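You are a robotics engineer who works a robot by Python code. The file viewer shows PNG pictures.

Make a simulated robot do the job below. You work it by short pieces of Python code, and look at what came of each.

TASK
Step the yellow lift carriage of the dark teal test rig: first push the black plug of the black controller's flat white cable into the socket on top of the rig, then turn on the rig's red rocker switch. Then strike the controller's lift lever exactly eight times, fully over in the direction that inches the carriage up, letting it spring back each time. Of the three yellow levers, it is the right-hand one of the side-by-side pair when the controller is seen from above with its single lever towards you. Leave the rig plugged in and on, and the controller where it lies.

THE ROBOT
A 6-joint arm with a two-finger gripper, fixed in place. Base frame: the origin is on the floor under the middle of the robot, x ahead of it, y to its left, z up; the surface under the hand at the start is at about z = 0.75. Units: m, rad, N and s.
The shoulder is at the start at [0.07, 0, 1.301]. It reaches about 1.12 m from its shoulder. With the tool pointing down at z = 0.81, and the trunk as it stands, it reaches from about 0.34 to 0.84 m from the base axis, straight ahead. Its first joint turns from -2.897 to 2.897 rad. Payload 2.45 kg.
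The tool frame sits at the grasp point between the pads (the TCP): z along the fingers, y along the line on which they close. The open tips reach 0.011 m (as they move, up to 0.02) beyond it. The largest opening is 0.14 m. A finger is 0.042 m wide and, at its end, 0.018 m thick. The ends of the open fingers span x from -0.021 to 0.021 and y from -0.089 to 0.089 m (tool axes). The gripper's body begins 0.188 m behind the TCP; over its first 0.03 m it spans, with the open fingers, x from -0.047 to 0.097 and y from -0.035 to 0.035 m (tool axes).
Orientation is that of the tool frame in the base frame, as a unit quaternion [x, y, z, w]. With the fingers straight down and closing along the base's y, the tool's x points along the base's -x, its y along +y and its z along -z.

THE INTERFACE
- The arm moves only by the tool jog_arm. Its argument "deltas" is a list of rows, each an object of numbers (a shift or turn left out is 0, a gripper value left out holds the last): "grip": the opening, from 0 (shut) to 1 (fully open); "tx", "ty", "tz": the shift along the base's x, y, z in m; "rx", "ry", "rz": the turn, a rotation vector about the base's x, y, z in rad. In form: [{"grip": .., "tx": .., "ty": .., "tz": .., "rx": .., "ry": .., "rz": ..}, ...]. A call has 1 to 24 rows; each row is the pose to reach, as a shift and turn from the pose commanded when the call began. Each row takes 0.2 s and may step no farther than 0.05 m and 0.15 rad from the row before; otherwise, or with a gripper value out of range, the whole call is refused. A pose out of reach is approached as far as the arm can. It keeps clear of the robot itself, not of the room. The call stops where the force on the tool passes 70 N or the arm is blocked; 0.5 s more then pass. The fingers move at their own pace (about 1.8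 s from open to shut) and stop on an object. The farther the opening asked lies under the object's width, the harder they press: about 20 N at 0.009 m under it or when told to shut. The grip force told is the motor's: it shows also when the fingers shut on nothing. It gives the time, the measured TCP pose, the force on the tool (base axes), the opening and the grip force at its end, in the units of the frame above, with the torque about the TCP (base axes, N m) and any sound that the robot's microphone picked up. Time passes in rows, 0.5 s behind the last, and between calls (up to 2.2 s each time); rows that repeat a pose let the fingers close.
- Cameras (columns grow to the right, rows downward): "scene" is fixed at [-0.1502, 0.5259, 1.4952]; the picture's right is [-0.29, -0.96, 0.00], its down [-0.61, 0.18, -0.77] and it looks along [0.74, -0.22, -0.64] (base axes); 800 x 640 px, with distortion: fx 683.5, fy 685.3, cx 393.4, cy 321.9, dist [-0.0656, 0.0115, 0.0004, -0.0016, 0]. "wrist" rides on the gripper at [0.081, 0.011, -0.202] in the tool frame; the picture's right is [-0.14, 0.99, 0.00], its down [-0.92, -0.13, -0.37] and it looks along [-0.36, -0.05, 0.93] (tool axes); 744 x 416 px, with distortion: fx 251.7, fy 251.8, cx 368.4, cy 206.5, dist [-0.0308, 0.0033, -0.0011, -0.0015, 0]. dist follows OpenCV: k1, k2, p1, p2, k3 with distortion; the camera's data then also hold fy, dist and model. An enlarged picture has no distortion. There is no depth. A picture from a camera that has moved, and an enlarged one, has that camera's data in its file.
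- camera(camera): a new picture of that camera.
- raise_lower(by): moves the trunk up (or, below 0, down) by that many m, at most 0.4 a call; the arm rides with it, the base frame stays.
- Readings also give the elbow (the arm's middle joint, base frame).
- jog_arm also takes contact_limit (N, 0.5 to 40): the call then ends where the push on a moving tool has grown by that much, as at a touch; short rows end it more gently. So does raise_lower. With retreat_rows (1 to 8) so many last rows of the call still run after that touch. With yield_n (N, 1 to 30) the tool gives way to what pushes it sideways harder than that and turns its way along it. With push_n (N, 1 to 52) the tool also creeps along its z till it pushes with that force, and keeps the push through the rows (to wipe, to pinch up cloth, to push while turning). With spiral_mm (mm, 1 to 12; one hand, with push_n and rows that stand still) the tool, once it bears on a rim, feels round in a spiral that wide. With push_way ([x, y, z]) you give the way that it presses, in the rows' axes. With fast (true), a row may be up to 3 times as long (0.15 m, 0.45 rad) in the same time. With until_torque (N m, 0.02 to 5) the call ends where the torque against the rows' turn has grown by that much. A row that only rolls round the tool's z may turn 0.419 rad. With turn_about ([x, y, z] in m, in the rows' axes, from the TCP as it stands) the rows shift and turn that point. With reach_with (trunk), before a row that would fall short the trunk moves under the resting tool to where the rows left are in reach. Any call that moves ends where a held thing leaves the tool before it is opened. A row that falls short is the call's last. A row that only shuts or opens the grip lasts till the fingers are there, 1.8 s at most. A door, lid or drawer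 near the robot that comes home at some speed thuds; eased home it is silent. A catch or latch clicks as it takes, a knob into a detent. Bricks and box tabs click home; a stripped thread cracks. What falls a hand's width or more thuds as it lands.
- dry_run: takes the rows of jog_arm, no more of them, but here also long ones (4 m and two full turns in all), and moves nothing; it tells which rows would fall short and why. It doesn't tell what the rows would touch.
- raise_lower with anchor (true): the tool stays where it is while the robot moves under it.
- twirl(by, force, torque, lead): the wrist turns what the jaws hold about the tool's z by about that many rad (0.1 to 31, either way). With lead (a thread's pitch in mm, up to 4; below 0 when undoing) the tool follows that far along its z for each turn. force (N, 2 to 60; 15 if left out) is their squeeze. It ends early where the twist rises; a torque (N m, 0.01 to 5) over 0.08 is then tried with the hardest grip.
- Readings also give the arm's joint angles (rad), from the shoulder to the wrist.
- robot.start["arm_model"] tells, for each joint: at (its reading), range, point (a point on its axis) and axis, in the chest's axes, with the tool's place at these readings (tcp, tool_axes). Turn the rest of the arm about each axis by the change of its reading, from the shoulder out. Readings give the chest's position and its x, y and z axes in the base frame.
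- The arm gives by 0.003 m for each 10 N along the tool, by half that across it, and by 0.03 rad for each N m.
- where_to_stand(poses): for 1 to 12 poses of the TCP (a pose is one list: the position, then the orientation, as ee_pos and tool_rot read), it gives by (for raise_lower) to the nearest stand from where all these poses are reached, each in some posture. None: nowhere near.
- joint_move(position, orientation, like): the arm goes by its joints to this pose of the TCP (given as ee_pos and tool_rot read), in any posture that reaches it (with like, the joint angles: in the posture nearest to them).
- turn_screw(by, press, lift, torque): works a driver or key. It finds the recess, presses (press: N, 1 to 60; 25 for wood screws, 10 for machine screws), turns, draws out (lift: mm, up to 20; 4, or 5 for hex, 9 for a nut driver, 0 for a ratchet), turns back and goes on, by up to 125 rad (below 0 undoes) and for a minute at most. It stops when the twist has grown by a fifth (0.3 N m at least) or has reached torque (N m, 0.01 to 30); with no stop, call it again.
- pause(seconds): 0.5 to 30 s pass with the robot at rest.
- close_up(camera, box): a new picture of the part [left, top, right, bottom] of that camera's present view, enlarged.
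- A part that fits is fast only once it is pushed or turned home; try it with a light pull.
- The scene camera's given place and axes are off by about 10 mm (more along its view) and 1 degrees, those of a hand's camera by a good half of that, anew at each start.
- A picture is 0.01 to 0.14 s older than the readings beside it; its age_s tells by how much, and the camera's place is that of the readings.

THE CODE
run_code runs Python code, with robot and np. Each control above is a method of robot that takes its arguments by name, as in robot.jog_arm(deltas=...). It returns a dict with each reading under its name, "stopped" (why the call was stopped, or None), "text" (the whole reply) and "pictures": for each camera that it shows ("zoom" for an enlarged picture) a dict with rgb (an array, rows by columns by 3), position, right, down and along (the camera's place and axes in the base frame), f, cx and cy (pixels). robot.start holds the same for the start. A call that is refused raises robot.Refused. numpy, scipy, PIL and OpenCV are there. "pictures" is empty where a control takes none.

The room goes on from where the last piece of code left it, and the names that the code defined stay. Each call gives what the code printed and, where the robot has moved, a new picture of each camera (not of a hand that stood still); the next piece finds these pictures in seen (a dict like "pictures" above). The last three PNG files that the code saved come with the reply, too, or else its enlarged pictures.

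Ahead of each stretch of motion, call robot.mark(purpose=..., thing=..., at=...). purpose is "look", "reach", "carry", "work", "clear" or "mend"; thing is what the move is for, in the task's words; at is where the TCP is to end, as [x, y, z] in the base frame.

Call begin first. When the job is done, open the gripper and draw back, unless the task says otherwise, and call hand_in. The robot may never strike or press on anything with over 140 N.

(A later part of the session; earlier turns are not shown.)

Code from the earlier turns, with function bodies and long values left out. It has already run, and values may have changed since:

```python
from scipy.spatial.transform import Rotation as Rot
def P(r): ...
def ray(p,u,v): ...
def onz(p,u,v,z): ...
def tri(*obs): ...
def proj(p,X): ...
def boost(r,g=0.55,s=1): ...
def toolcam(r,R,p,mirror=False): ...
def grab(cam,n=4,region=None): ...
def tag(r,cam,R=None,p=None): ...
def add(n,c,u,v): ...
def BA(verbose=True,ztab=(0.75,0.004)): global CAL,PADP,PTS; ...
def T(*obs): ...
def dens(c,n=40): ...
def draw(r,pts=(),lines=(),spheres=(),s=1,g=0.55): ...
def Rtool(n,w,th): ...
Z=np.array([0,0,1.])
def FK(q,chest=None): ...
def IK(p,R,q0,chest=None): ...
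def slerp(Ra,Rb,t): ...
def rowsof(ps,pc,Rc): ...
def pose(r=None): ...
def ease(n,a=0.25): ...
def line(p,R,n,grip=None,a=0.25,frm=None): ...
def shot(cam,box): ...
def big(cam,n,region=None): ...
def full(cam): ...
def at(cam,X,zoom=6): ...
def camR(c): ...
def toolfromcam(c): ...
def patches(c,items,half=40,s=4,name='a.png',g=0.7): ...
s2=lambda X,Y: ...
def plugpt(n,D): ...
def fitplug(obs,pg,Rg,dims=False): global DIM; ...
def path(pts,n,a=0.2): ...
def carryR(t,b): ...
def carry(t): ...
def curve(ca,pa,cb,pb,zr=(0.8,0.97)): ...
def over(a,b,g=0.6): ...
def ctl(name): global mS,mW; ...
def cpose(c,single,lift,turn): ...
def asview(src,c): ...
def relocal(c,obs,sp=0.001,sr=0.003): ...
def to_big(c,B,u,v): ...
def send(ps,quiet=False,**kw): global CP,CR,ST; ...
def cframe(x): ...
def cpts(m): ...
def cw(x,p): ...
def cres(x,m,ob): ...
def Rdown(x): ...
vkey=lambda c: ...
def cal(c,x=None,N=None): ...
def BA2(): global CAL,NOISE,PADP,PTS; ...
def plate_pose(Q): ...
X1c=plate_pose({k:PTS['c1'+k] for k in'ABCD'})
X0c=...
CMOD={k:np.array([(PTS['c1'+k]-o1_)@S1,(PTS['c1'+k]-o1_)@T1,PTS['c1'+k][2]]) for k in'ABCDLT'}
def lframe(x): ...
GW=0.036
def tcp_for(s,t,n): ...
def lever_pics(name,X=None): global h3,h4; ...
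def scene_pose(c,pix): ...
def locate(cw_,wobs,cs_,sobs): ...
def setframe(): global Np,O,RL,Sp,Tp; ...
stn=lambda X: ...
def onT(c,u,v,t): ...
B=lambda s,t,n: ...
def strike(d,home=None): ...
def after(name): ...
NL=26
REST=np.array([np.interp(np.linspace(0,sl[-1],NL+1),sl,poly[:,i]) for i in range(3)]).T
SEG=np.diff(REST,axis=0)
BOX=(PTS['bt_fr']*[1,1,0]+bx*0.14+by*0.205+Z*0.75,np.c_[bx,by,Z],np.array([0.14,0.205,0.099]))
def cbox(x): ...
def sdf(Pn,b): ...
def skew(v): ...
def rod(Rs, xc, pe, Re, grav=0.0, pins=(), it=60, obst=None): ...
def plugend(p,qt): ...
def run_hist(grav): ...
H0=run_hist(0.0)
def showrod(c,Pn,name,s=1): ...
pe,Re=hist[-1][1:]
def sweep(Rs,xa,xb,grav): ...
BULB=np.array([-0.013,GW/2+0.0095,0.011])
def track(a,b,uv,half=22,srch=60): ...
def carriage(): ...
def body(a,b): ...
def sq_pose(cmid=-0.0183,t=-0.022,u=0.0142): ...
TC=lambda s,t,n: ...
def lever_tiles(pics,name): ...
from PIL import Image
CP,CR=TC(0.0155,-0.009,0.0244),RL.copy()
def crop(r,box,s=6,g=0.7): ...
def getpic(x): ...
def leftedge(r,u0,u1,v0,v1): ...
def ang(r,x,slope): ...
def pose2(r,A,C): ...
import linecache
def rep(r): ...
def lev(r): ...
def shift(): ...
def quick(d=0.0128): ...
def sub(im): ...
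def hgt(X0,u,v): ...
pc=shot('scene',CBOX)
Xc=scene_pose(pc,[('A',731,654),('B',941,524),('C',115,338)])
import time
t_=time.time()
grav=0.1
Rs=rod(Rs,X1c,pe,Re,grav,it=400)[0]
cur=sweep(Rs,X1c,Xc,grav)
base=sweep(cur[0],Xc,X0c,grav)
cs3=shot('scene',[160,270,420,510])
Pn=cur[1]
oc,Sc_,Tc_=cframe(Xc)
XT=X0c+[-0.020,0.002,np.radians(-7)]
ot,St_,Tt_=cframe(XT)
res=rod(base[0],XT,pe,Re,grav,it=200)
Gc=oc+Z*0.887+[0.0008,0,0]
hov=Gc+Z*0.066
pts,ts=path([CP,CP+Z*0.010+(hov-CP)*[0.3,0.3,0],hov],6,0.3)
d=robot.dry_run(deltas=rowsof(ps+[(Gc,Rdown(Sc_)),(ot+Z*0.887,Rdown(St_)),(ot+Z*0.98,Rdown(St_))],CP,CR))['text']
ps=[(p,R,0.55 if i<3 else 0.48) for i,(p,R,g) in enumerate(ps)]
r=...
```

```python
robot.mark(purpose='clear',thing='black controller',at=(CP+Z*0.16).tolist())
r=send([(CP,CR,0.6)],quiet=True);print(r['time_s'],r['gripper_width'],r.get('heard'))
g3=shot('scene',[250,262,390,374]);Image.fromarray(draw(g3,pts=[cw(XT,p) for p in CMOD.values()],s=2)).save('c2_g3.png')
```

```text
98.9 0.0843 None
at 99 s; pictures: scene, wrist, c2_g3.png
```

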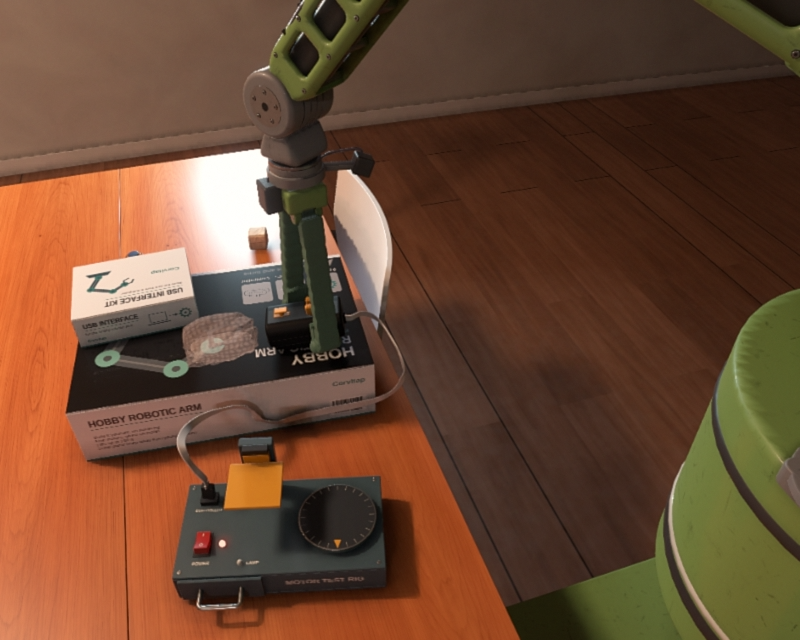

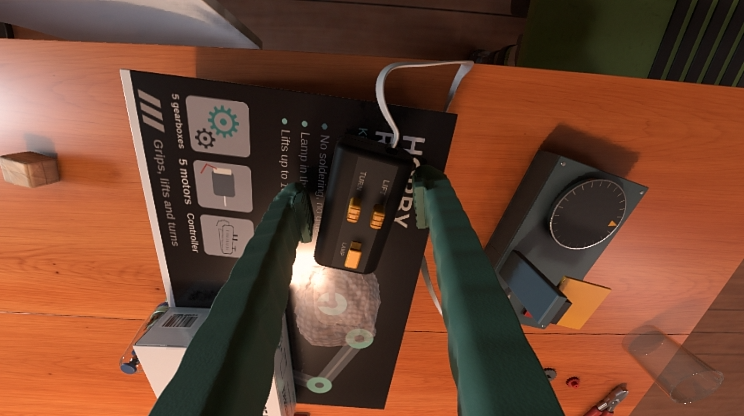

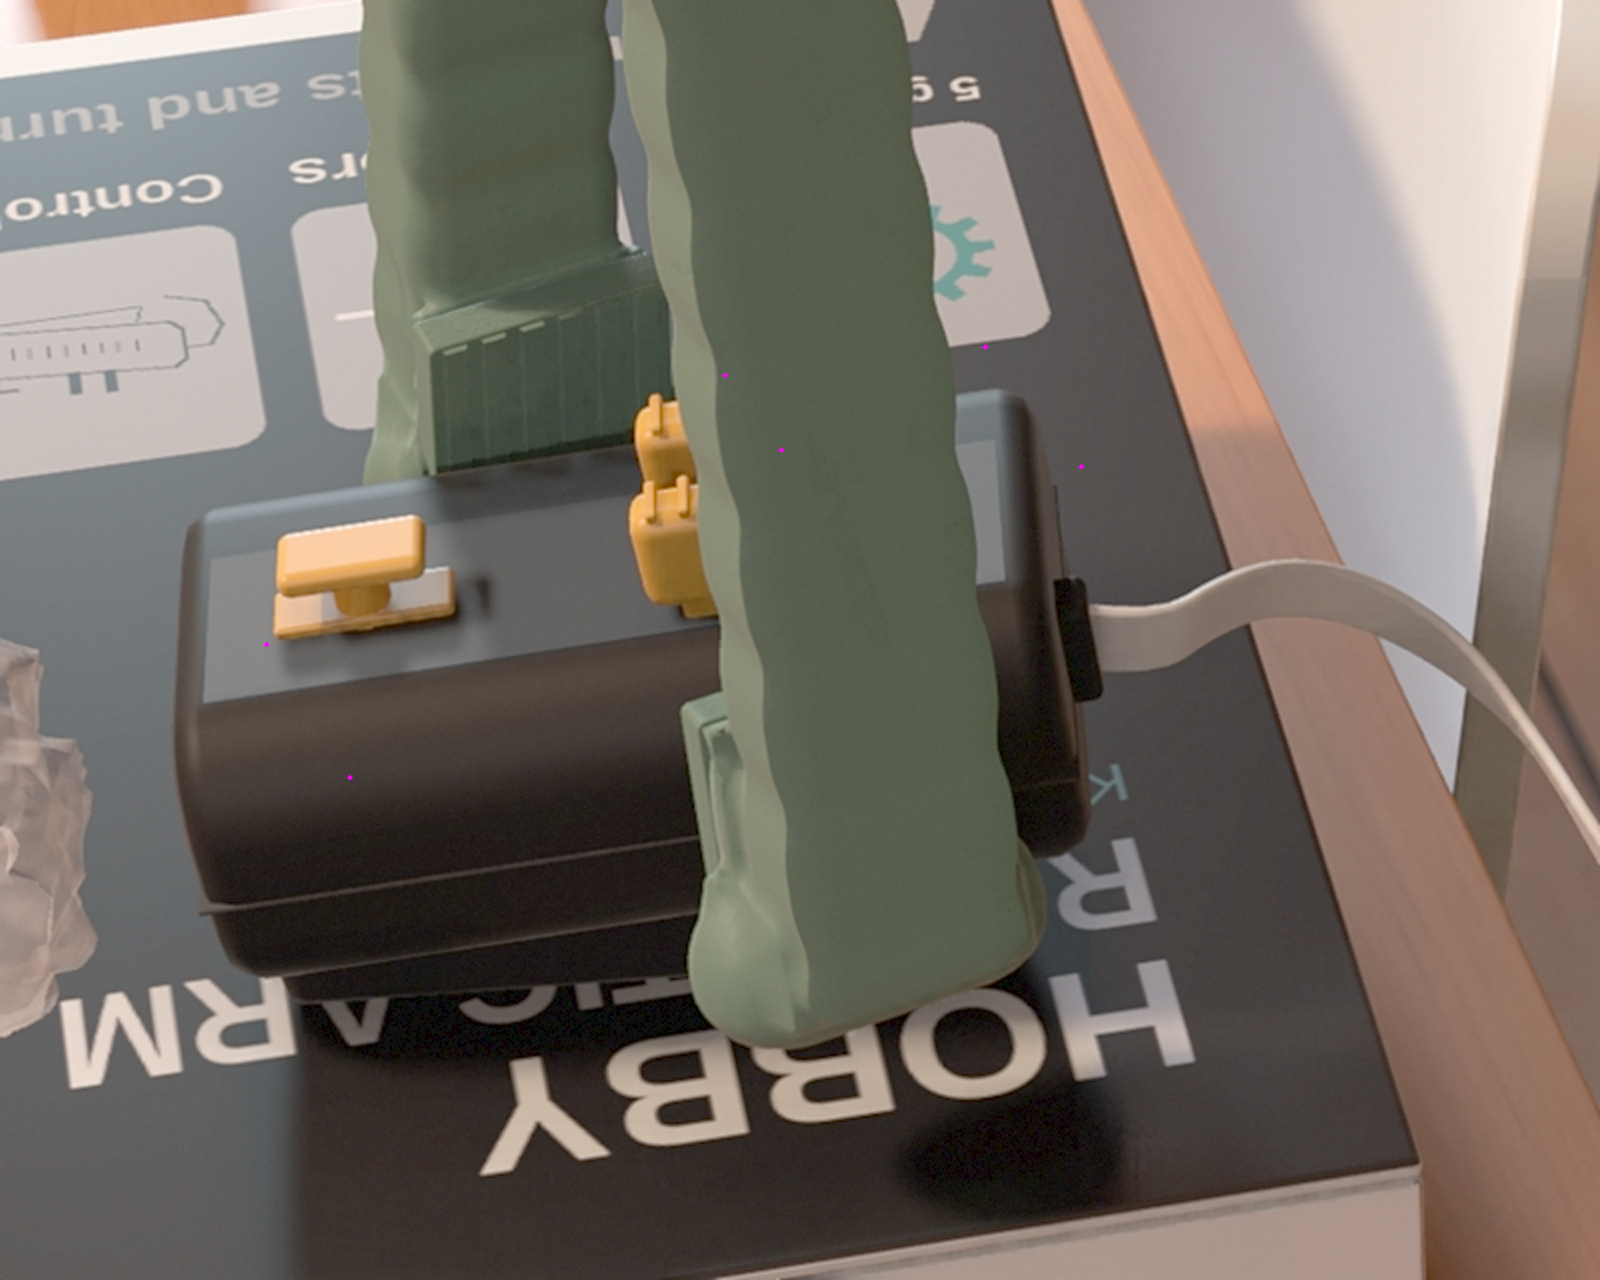

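```python
Xg3=scene_pose(g3,[('A',1004,581),('B',993,440),('C',205,703),('D',211,559)])
g4=shot('scene',[250,262,390,374]);Image.fromarray(over(g3,g4)).resize((1600,1280),Image.BICUBIC).save('c2_g4.png')
res=rod(base[0],Xg3,pe,Re,grav,it=200);print(res[2].round(2),res[3].round(3))
cs3=shot('scene',[160,270,440,510]);Pn=res[1]
Image.fromarray(draw(cs3,pts=list(Pn),lines=list(zip(Pn[:-1],Pn[1:])),g=0.7,s=2)).save('c2_cab2.png')
h4=shot('wrist',[250,40,530,300]);Image.fromarray(draw(h4,pts=[cw(Xg3,p) for p in CMOD.values()],lines=list(zip(Pn[:8],Pn[1:9])),s=2)).save('c2_g5.png')
```

```text
pose [0.5975 0.4108] -101.57028901380488 vs start [-0.0201  0.011 ] -29.46497183418247 res 0.0002540953115379718
[-1.28  4.58 -0.74] [ 0.222  0.072 -0.375]
at 99 s; pictures: c2_g4.png, c2_cab2.png, c2_g5.png
```

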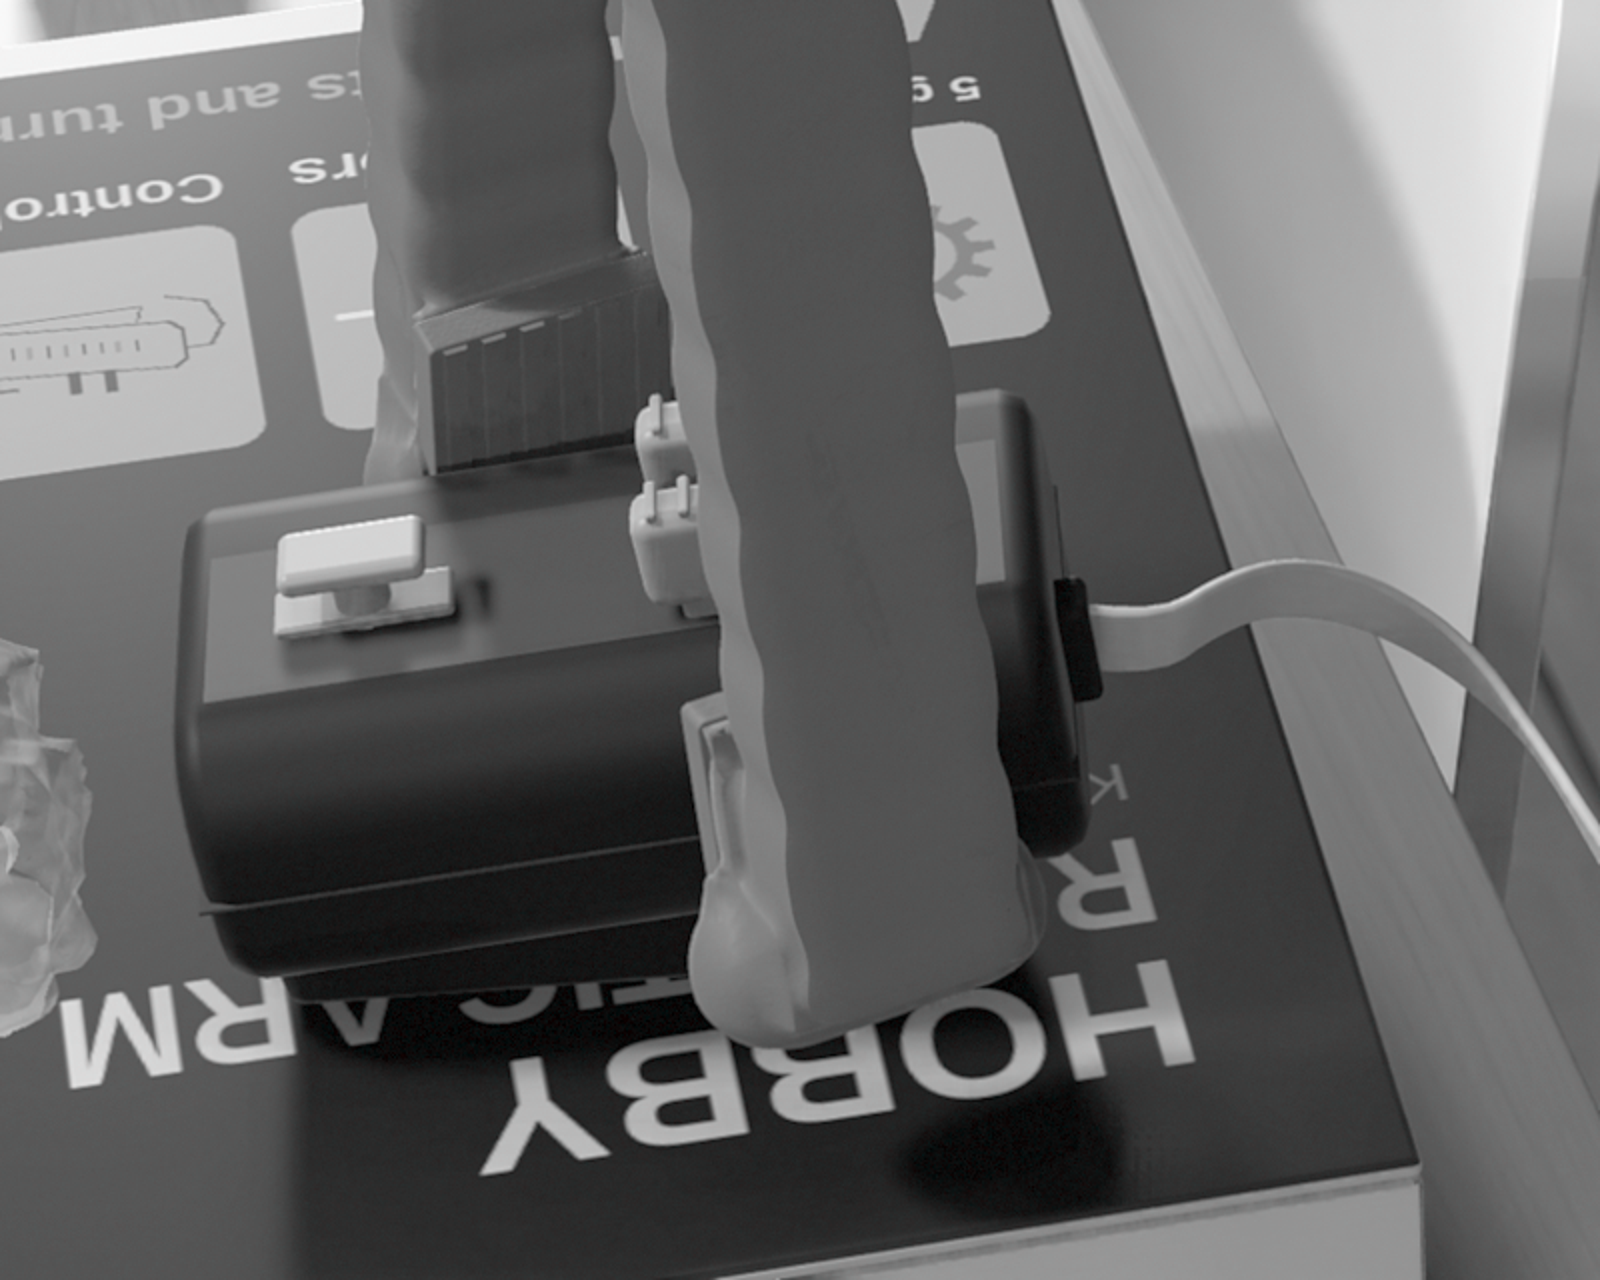

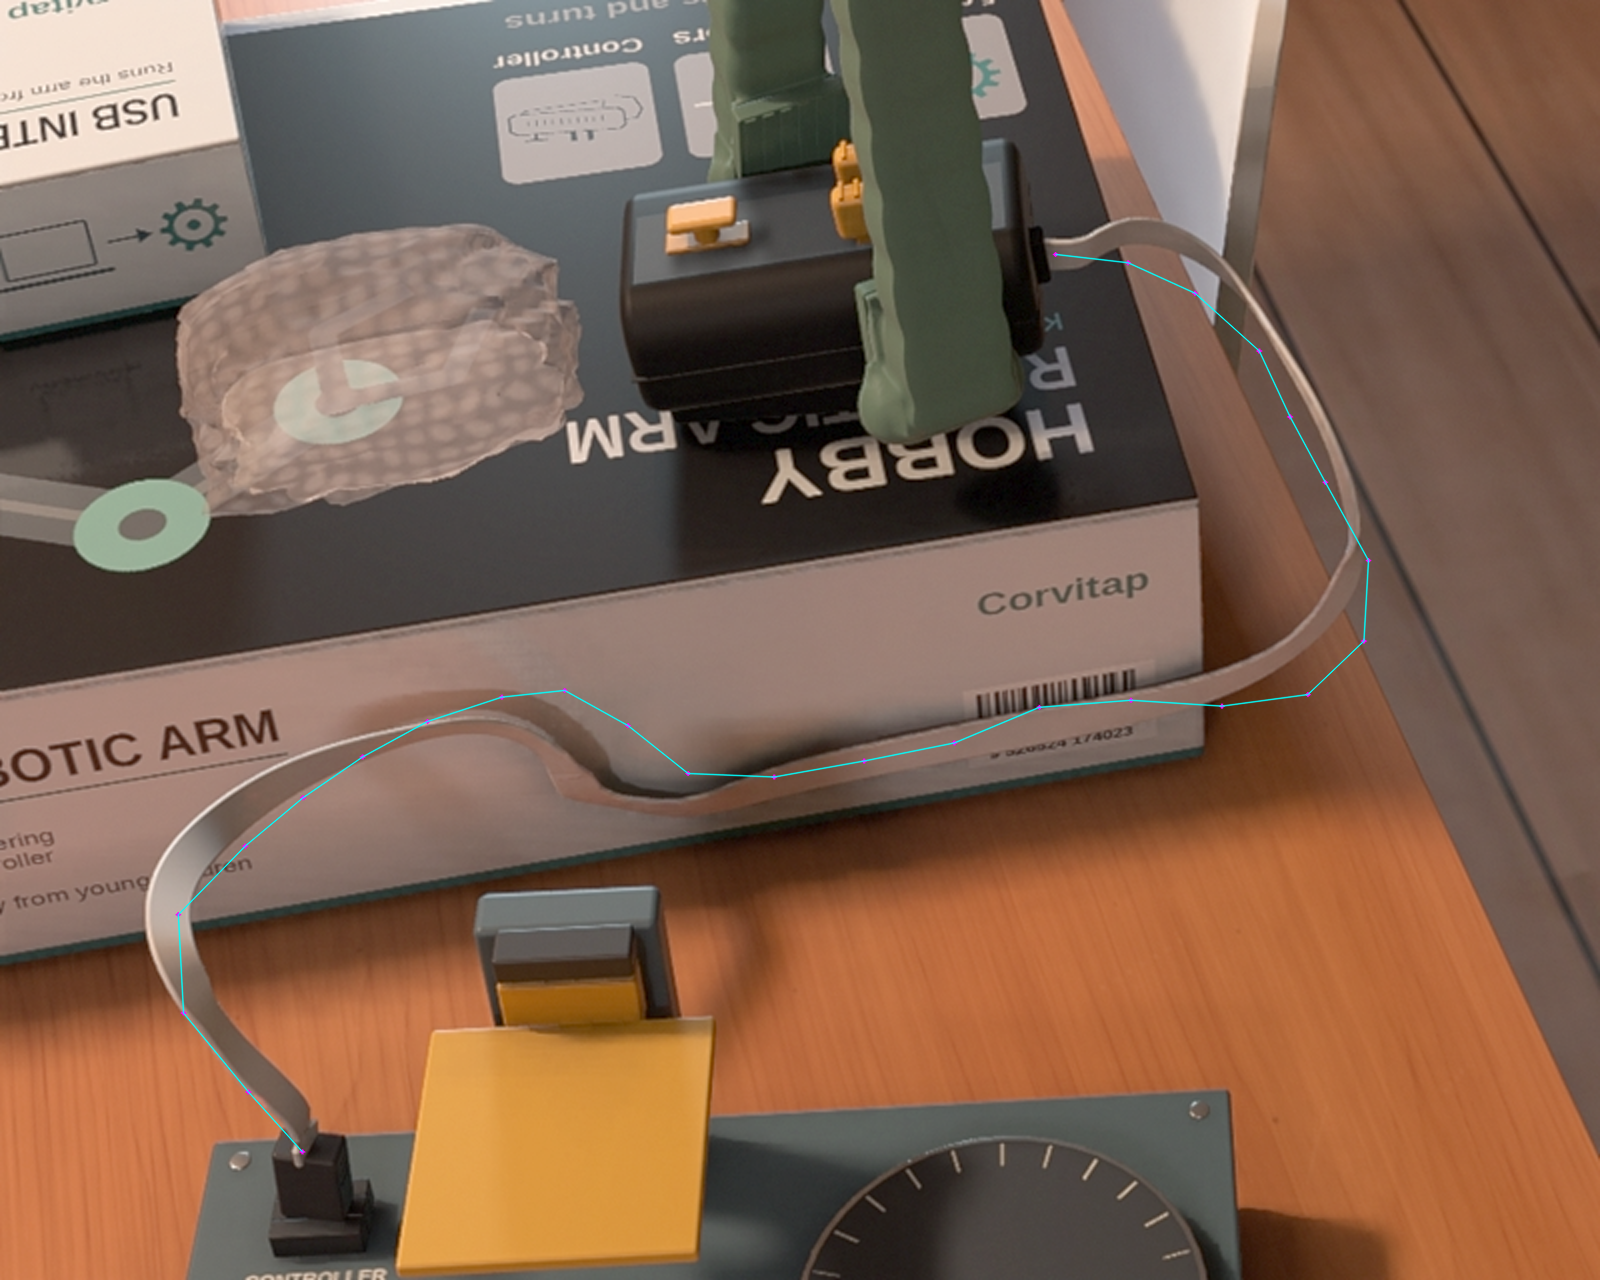

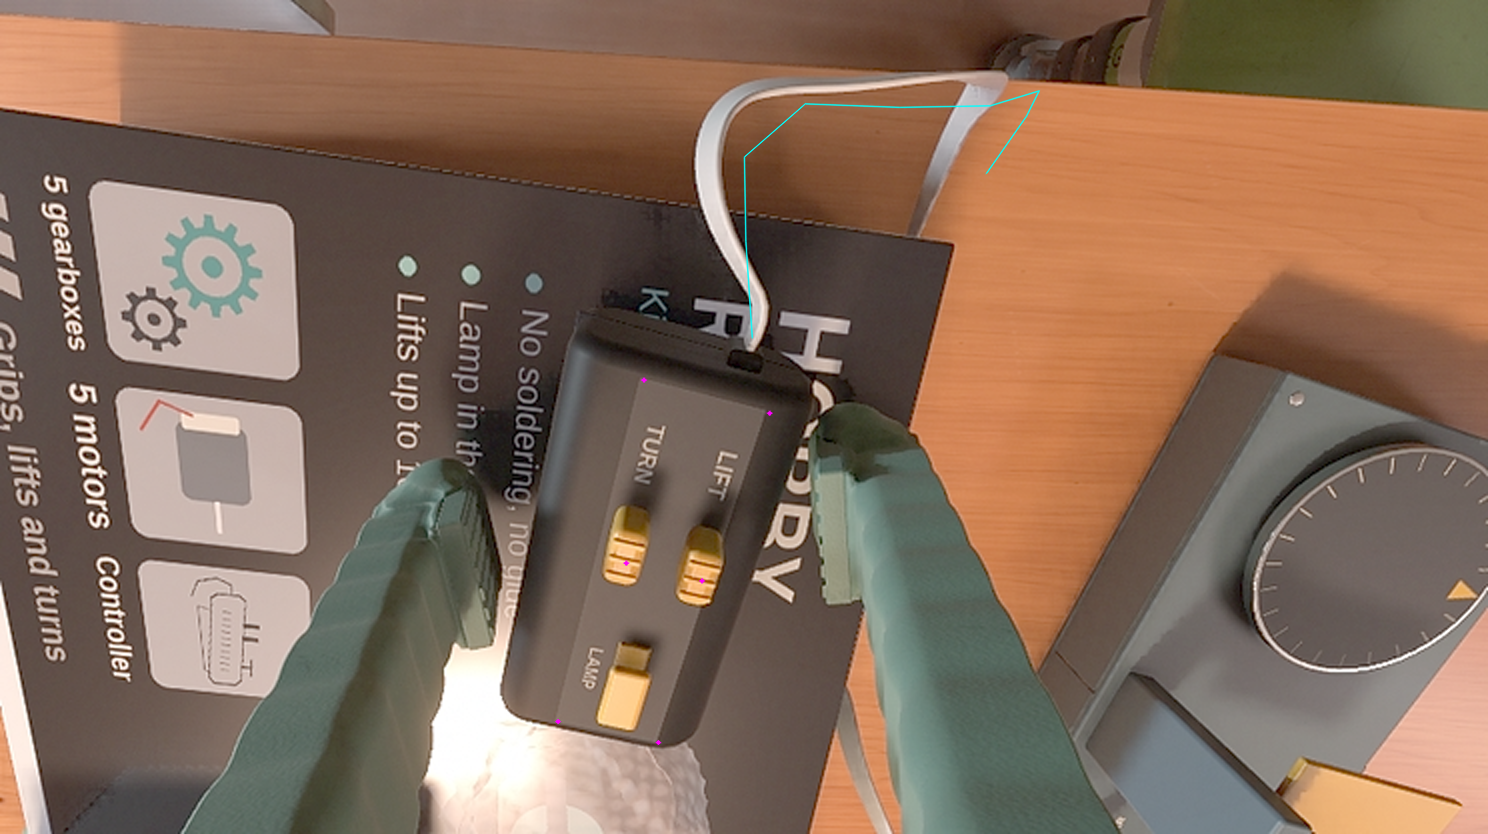

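```python
Wn=np.tril(np.ones((NL+1,NL)),-1);Wn=np.r_[Wn,(Wn[1:]+Wn[:-1])/2];DJ=np.kron(np.eye(NL+1,NL)-np.eye(NL+1,NL,-1),np.eye(3))
def rodf(st,xc,mu,grav=0.1,it=25):
    Rs,Q0,N0=st
    Rc=Rot.from_rotvec(Z*(xc[2]-X0c[2])).as_matrix();p0_=np.r_[xc[:2],0]+Rc@(REST[0]-np.r_[X0c[:2],0]);Kp=300.;Kc=100.;eps=2e-5
    def ev(Rs,Nn):
        A=np.concatenate([[Rc],Rs,[Re]]);th=Rot.from_matrix(A[1:]@A[:-1].transpose(0,2,1)).as_rotvec()
        d=np.einsum('nij,nj->ni',Rs,SEG);Pn=p0_+np.r_[np.zeros((1,3)),np.cumsum(d,0)]
        Sk=-skew(d);Q=np.r_[Pn,(Pn[1:]+Pn[:-1])/2]
        JP=lambda j:(Wn[j][:,None,None]*Sk).transpose(1,0,2).reshape(3,-1)
        r=[th.ravel(),Kp*(Pn[-1]-pe)];J=[DJ,Kp*JP(NL)]
        s_,g=sdf(Q,BOX);N=Kc*Kc*np.clip(0.004-s_,0,None)
        for j in np.where(N>0)[0]: r.append([Kc*(s_[j]-0.004)]);J.append(Kc*(g[j]@JP(j))[None])
        r=np.concatenate(r);J=np.concatenate(J);G=J.T@r+grav*(Wn[:NL+1].sum(0)[:,None]*Sk[:,2,:]).ravel();H=J.T@J;E=0.5*r@r+grav*Pn[:,2].sum()
        if Q0 is not None:
            for j in np.where(Nn>1e-3)[0]:
                Pt=np.eye(3)-np.outer(g[j],g[j]);dl=Pt@(Q[j]-Q0[j]);nr=np.sqrt(dl@dl+eps**2);Jt=Pt@JP(j)
                E+=mu*Nn[j]*nr;G=G+mu*Nn[j]/nr*(Jt.T@dl);H=H+mu*Nn[j]/nr*(Jt.T@(np.eye(3)-0.7*np.outer(dl,dl)/nr**2)@Jt)
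        return E,G,H,Pn,th,Q,N
    Nn=N0 if N0 is not None else np.zeros(2*NL+1)
    for outer in range(3):
        lam=0.01;cur=ev(Rs,Nn)
        for k in range(it):
            dx=-np.linalg.solve(cur[2]+lam*np.eye(3*NL),cur[1]);dx*=min(1,0.1/max(np.abs(dx).max(),1e-9))
            Rn=Rot.from_rotvec(dx.reshape(-1,3)).as_matrix()@Rs;new=ev(Rn,Nn)
            if new[0]<cur[0]:
                done=cur[0]-new[0]<1e-7;Rs,cur=Rn,new;lam=max(lam/2,1e-4)
                if done: break
            else: lam*=4
        Nn=0.5*Nn+0.5*cur[6]
    Pn,th,Q,N=cur[3:];n=4
    Am=np.concatenate([np.c_[skew(Pn[0]-Pn[i]),np.eye(3)] for i in range(n)]);sol=np.linalg.lstsq(Am,th[:n].ravel(),rcond=None)[0]
    cof=cw(xc,[0.008,0,0.85]);F=sol[:3];M=sol[3:]+np.cross(Pn[0]-cof,F)
    return (Rs,Q,Nn),F,M[2],np.hypot(M[2],0.043*np.linalg.norm(F[:2]))
def go(st,xa,xb,mu,show=0):
    n=max(2,int(abs(xb[2]-xa[2])/0.05+np.linalg.norm(xb[:2]-xa[:2])/0.005))
    for i,t in enumerate(np.linspace(0,1,n+1)[1:]):
        x=xa+(xb-xa)*t;st,F,M,L=rodf(st,x,mu)
        if show and (n-1-i)%show==0: print('    ',((x-X0c)*[1000,1000,57.3]).round(0),'F',F.round(1),'M %.3f L %.3f N %.1f'%(M,L,st[2].sum()))
    return st,L
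t_=time.time();ST0={}
for mu in(0.4,1.0):
    print('mu',mu)
    s1=rodf((rod(cur[0],X1c,pe,Re,0.1,it=300)[0],None,None),X1c,mu)[0]
    s1,L=go(s1,X1c,X0c,mu);print('  X0 pulled',round(L,3));go(s1,X0c,np.array([0.6154,0.4061,np.radians(-91.8)]),mu,2)
    s2_=rodf((cur[0],None,None),Xc,mu);print('  -150 frictionless',round(s2_[3],3))
    s2_,L=go(s2_[0],Xc,XT,mu);print('  XT pulled',round(L,3));ST0[mu],_=go(s2_,XT,Xg3,mu,2)
print(time.time()-t_)
```

```text
mu 0.4
  X0 pulled 0.793
     [-1.  2. -5.] F [-5.   5.3 -1.6] M -0.594 L 0.671 N 4.4
     [ -1.   3. -10.] F [-4.1  5.2 -1.4] M -0.554 L 0.623 N 3.6
     [ -2.   5. -15.] F [-3.3  5.2 -1.1] M -0.508 L 0.573 N 2.8
     [ -2.   6. -20.] F [-2.6  5.1 -1. ] M -0.467 L 0.528 N 2.3
  -150 frictionless 0.343
  XT pulled 0.501
     [-20.   3.  -9.] F [-2.9  5.1 -0.4] M -0.409 L 0.482 N 2.6
     [-20.   5. -14.] F [-2.4  5.1 -0.4] M -0.388 L 0.457 N 2.2
     [-20.   7. -19.] F [-2.   5.  -0.5] M -0.382 L 0.447 N 1.9
     [-20.   9. -24.] F [-1.6  4.9 -0.5] M -0.373 L 0.434 N 1.6
     [-20.  11. -29.] F [-1.2  4.8 -0.6] M -0.355 L 0.413 N 1.3
mu 1.0
  X0 pulled 0.81
     [-1.  2. -5.] F [-5.1  5.2 -1.7] M -0.603 L 0.680 N 4.6
     [ -1.   3. -10.] F [-4.1  5.2 -1.4] M -0.554 L 0.624 N 3.6
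     [ -2.   5. -15.] F [-3.3  5.2 -1.1] M -0.507 L 0.572 N 2.8
     [ -2.   6. -20.] F [-2.6  5.1 -1. ] M -0.466 L 0.527 N 2.2
  -150 frictionless 0.343
  XT pulled 0.496
     [-20.   3.  -9.] F [-2.9  5.4 -0.4] M -0.396 L 0.476 N 2.7
     [-20.   5. -14.] F [-2.3  5.4 -0.4] M -0.377 L 0.453 N 2.2
     [-20.   7. -19.] F [-1.9  5.3 -0.4] M -0.375 L 0.446 N 1.9
     [-20.   9. -24.] F [-1.5  5.2 -0.5] M -0.369 L 0.436 N 1.6
     [-20.  11. -29.] F [-1.1  5.  -0.5] M -0.352 L 0.416 N 1.3
1.167201042175293
at 99 s; pictures: none, as the robot has not moved
```

```python
for dx,dy in[(-0.022,0.011),(-0.023,0.005),(-0.024,0),(-0.022,-0.008),(-0.016,0.018),(-0.028,0.005),(-0.035,0.005),(-0.03,0.025)]:
    print(dx,dy,[round(float(go(ST0[1.0],Xg3,X0c+[dx,dy,np.radians(a)],1.0)[1]),3) for a in(-4,-8,-12,-16,-20)])
```

```text
-0.022 0.011 [0.5, 0.48, 0.453, 0.439, 0.434]
-0.023 0.005 [0.492, 0.473, 0.449, 0.439, 0.435]
-0.024 0 [0.485, 0.467, 0.445, 0.439, 0.436]
-0.022 -0.008 [0.499, 0.483, 0.462, 0.454, 0.452]
-0.016 0.018 [0.543, 0.519, 0.491, 0.461, 0.451]
-0.028 0.005 [0.46, 0.441, 0.422, 0.418, 0.415]
-0.035 0.005 [0.418, 0.4, 0.392, 0.39, 0.387]
-0.03 0.025 [0.456, 0.433, 0.408, 0.398, 0.39]
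at 99 s; pictures: none, as the robot has not moved
```

```python
XT2=X0c+[-0.024,0.001,np.radians(-9)];o2,S2_,T2_=cframe(XT2)
sg=(CP-np.r_[Xg3[:2],CP[2]])@St_;print(sg)
goal=o2+S2_*sg+Z*0.887+[0.0014,0,0]
robot.mark(purpose='mend',thing='black controller',at=goal.tolist())
r=send([(CP,CR,0.39)],quiet=True);print(r['gripper_width'],r['finger_force'],r['ft_force'])
if 0.054<r['gripper_width']<0.062:
    r=send(line(goal,Rdown(S2_),3,a=0.35),quiet=True);print(r['gripper_width'],r['finger_force'],r['ft_force'],r['ft_torque'],r['stopped'])
g5=shot('scene',[250,262,390,374]);Image.fromarray(draw(g5,pts=[cw(XT2,p) for p in CMOD.values()],s=2)).save('c2_g6.png')
```

```text
0.009112829499403154
0.0628 15.6 [1.1, 0.5, 2.4]
at 101 s; pictures: scene, wrist, c2_g6.png
```

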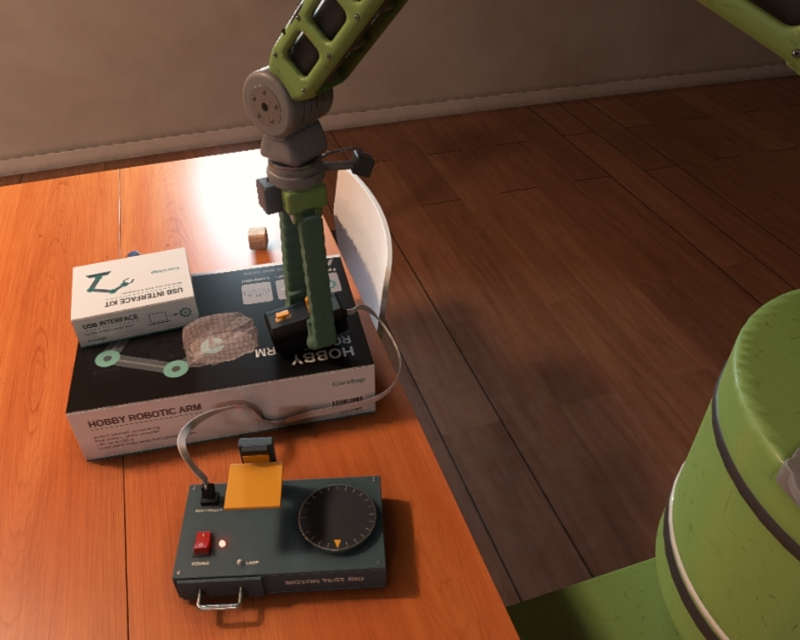

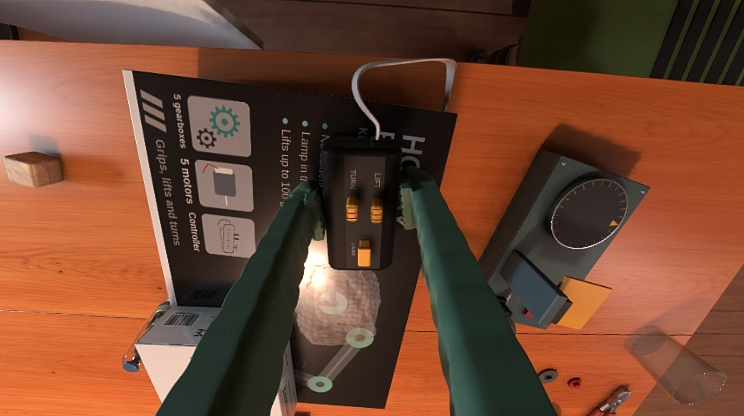

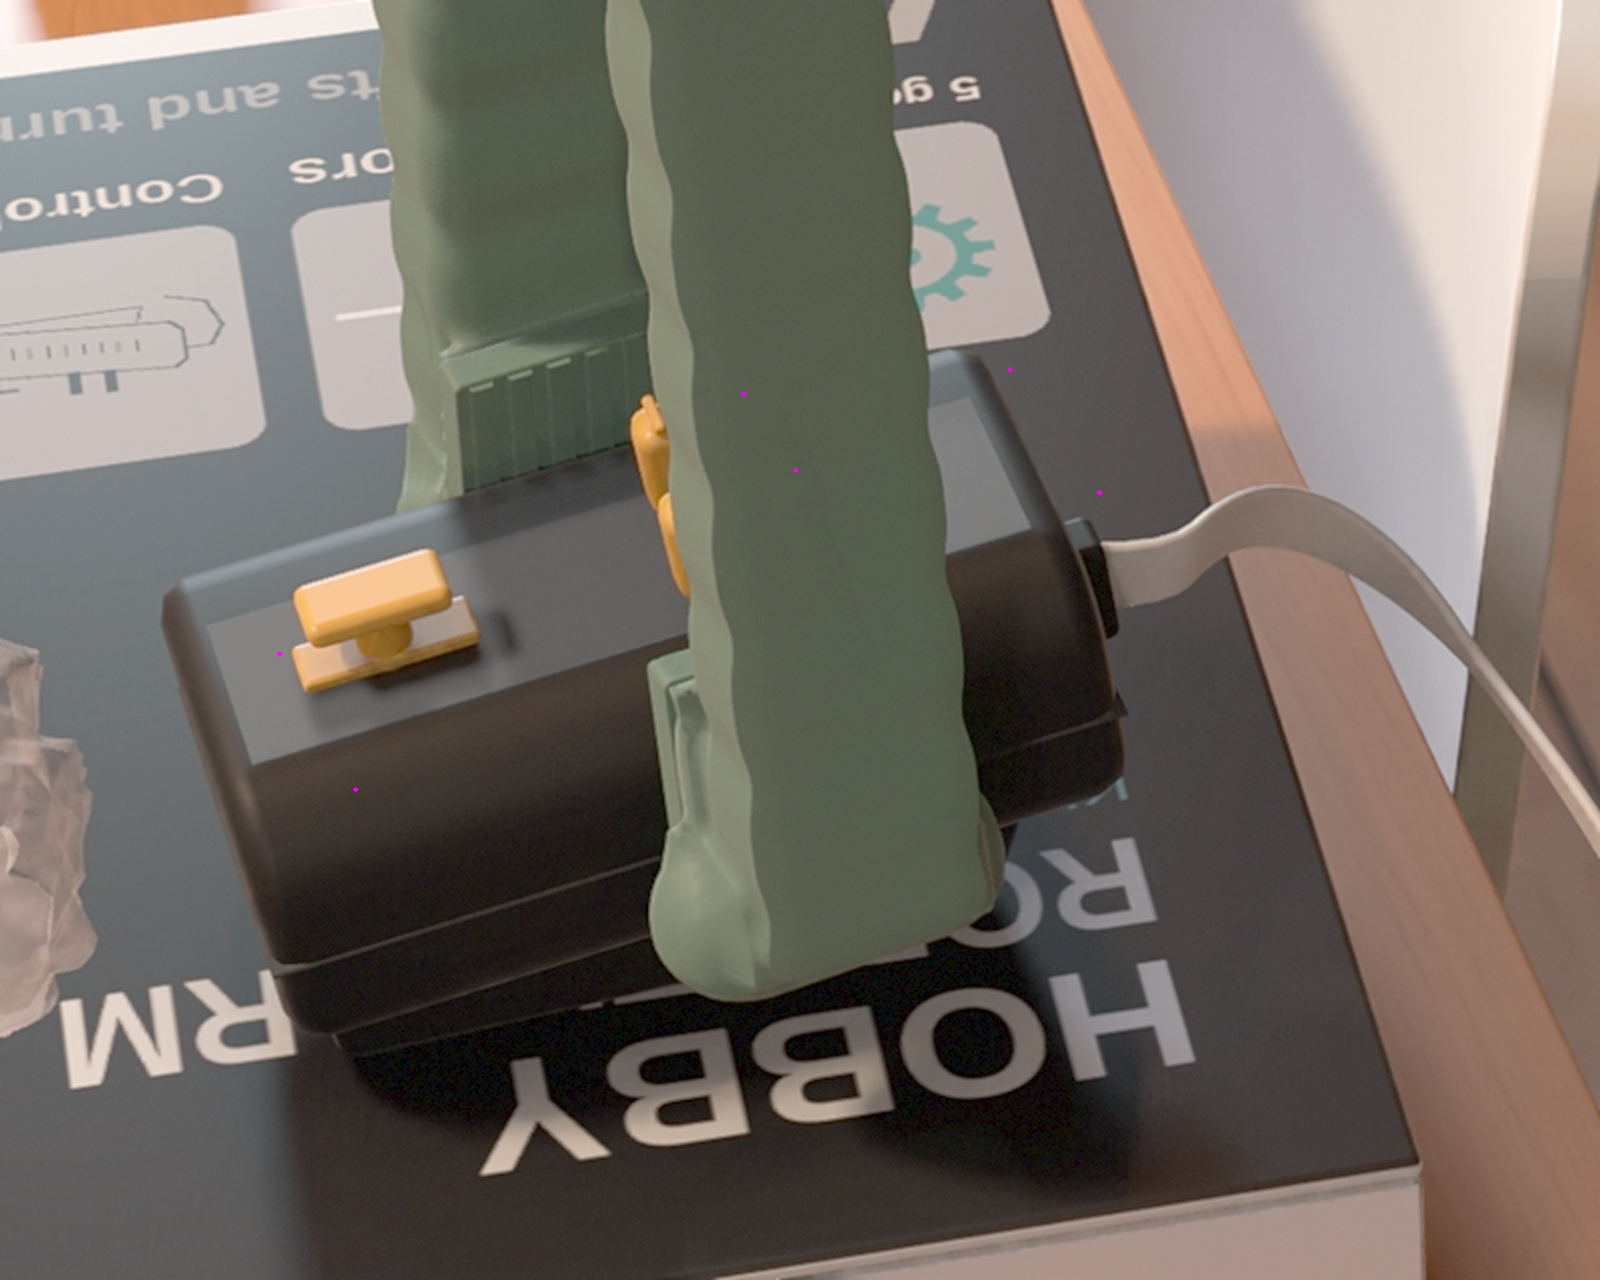

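```python
g6=shot('scene',[250,262,390,374]);print(track(g5,g6,(187,305),30),track(g5,g6,(545,290),30))
Xg5=scene_pose(g5,[('A',1032,528),('B',971,396),('C',251,765),('D',206,625)])
Rz=Rot.from_rotvec(Z*(XT2[2]-Xg5[2])).as_matrix()
goal=np.r_[XT2[:2],0]+Rz@(CP-np.r_[Xg5[:2],0]);print(goal,CP)
robot.mark(purpose='mend',thing='black controller',at=goal.tolist())
r=send(line(goal,Rz@CR,4,a=0.35),quiet=True);print(r['gripper_width'],r['finger_force'],r['ft_force'],r['ft_torque'],r['stopped'])
g7=shot('scene',[250,262,390,374]);Image.fromarray(draw(g7,pts=[cw(XT2,p) for p in CMOD.values()],s=2)).save('c2_g7.png')
```

```text
(array([0.0019, 0.019 ]), np.float32(0.9997141)) (array([0.0169, 0.003 ]), np.float32(0.99721897))
pose [0.5957 0.4093] -88.39687725329175 vs start [-0.022   0.0095] -16.291560073669334 res 0.0002576691620606586
[0.5979 0.3938 0.887 ] [0.599  0.4018 0.887 ]
0.0624 14.2 [0.1, 1.6, 3.0] [-0.02, -0.03, -0.03] None
at 102 s; pictures: scene, wrist, c2_g7.png
```

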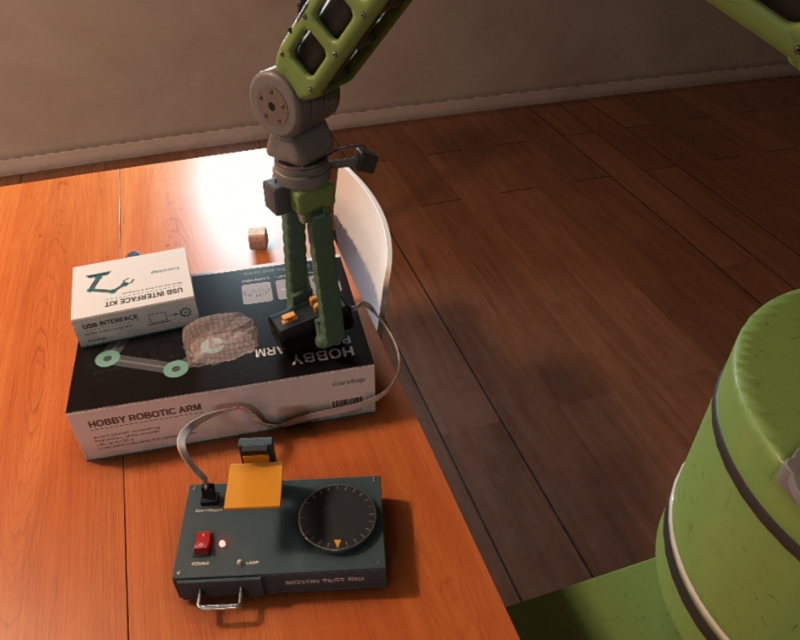

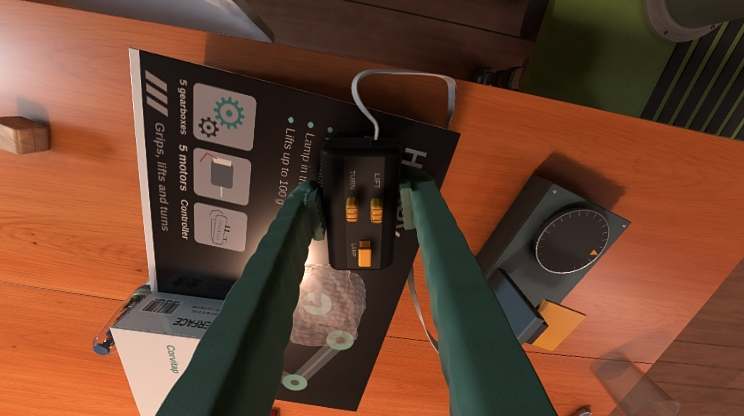

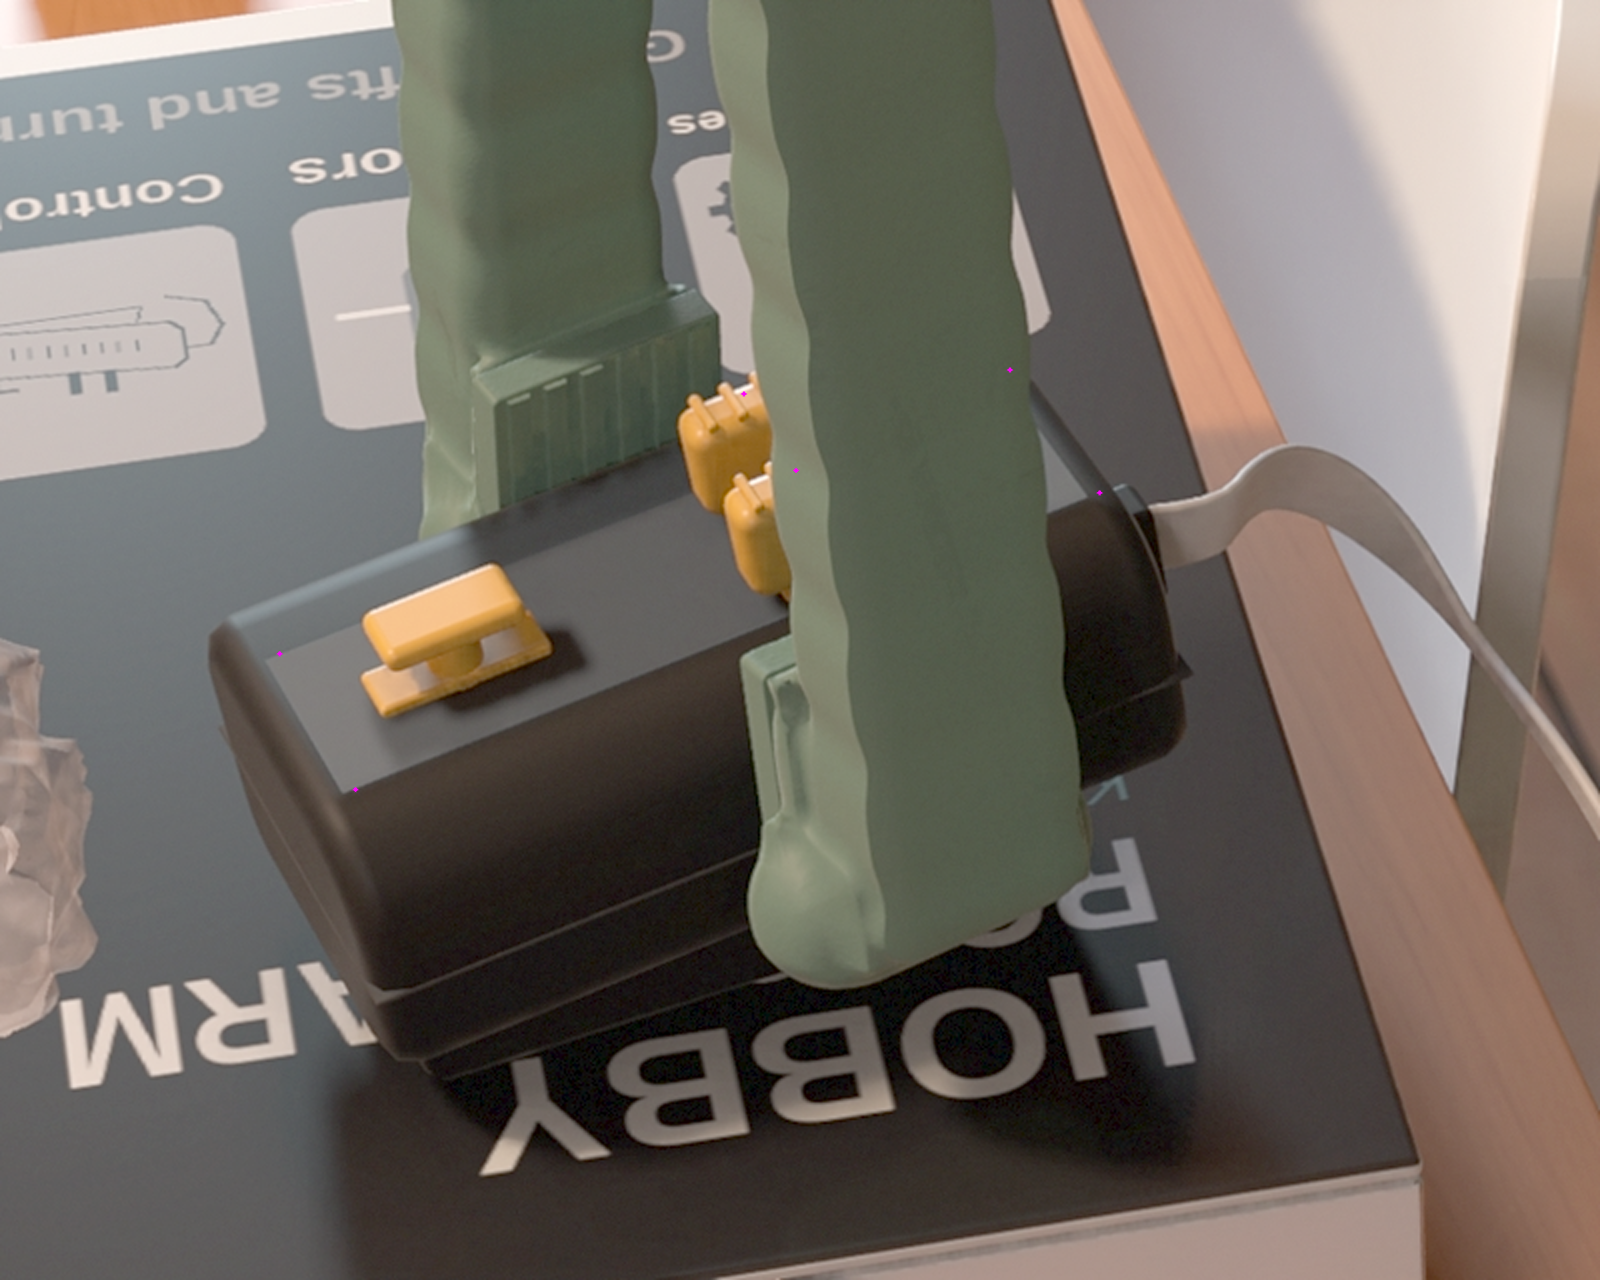

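```python
robot.mark(purpose='clear',thing='black controller',at=(CP-Z*0.005).tolist())
r=send([(CP-Z*0.001*(i+1),CR,0.485) for i in range(5)],quiet=True);print(r['time_s'],r['gripper_width'],r['finger_force'],r['ft_force'],r['ft_torque'],r['stopped'],r.get('heard'))
g8=shot('scene',[250,262,390,374]);Image.fromarray(draw(g8,pts=[cw(XT2,p) for p in CMOD.values()],s=2)).save('c2_g8.png')
h4=shot('wrist',[270,150,460,256]);Image.fromarray(draw(h4,s=2,g=0.45)).save('c2_g9.png')
```

```text
102.8 0.0675 0.1 [0.0, -0.7, 0.0] [-0.04, 0.02, 0.01] None None
at 103 s; pictures: scene, wrist, c2_g8.png, c2_g9.png
```

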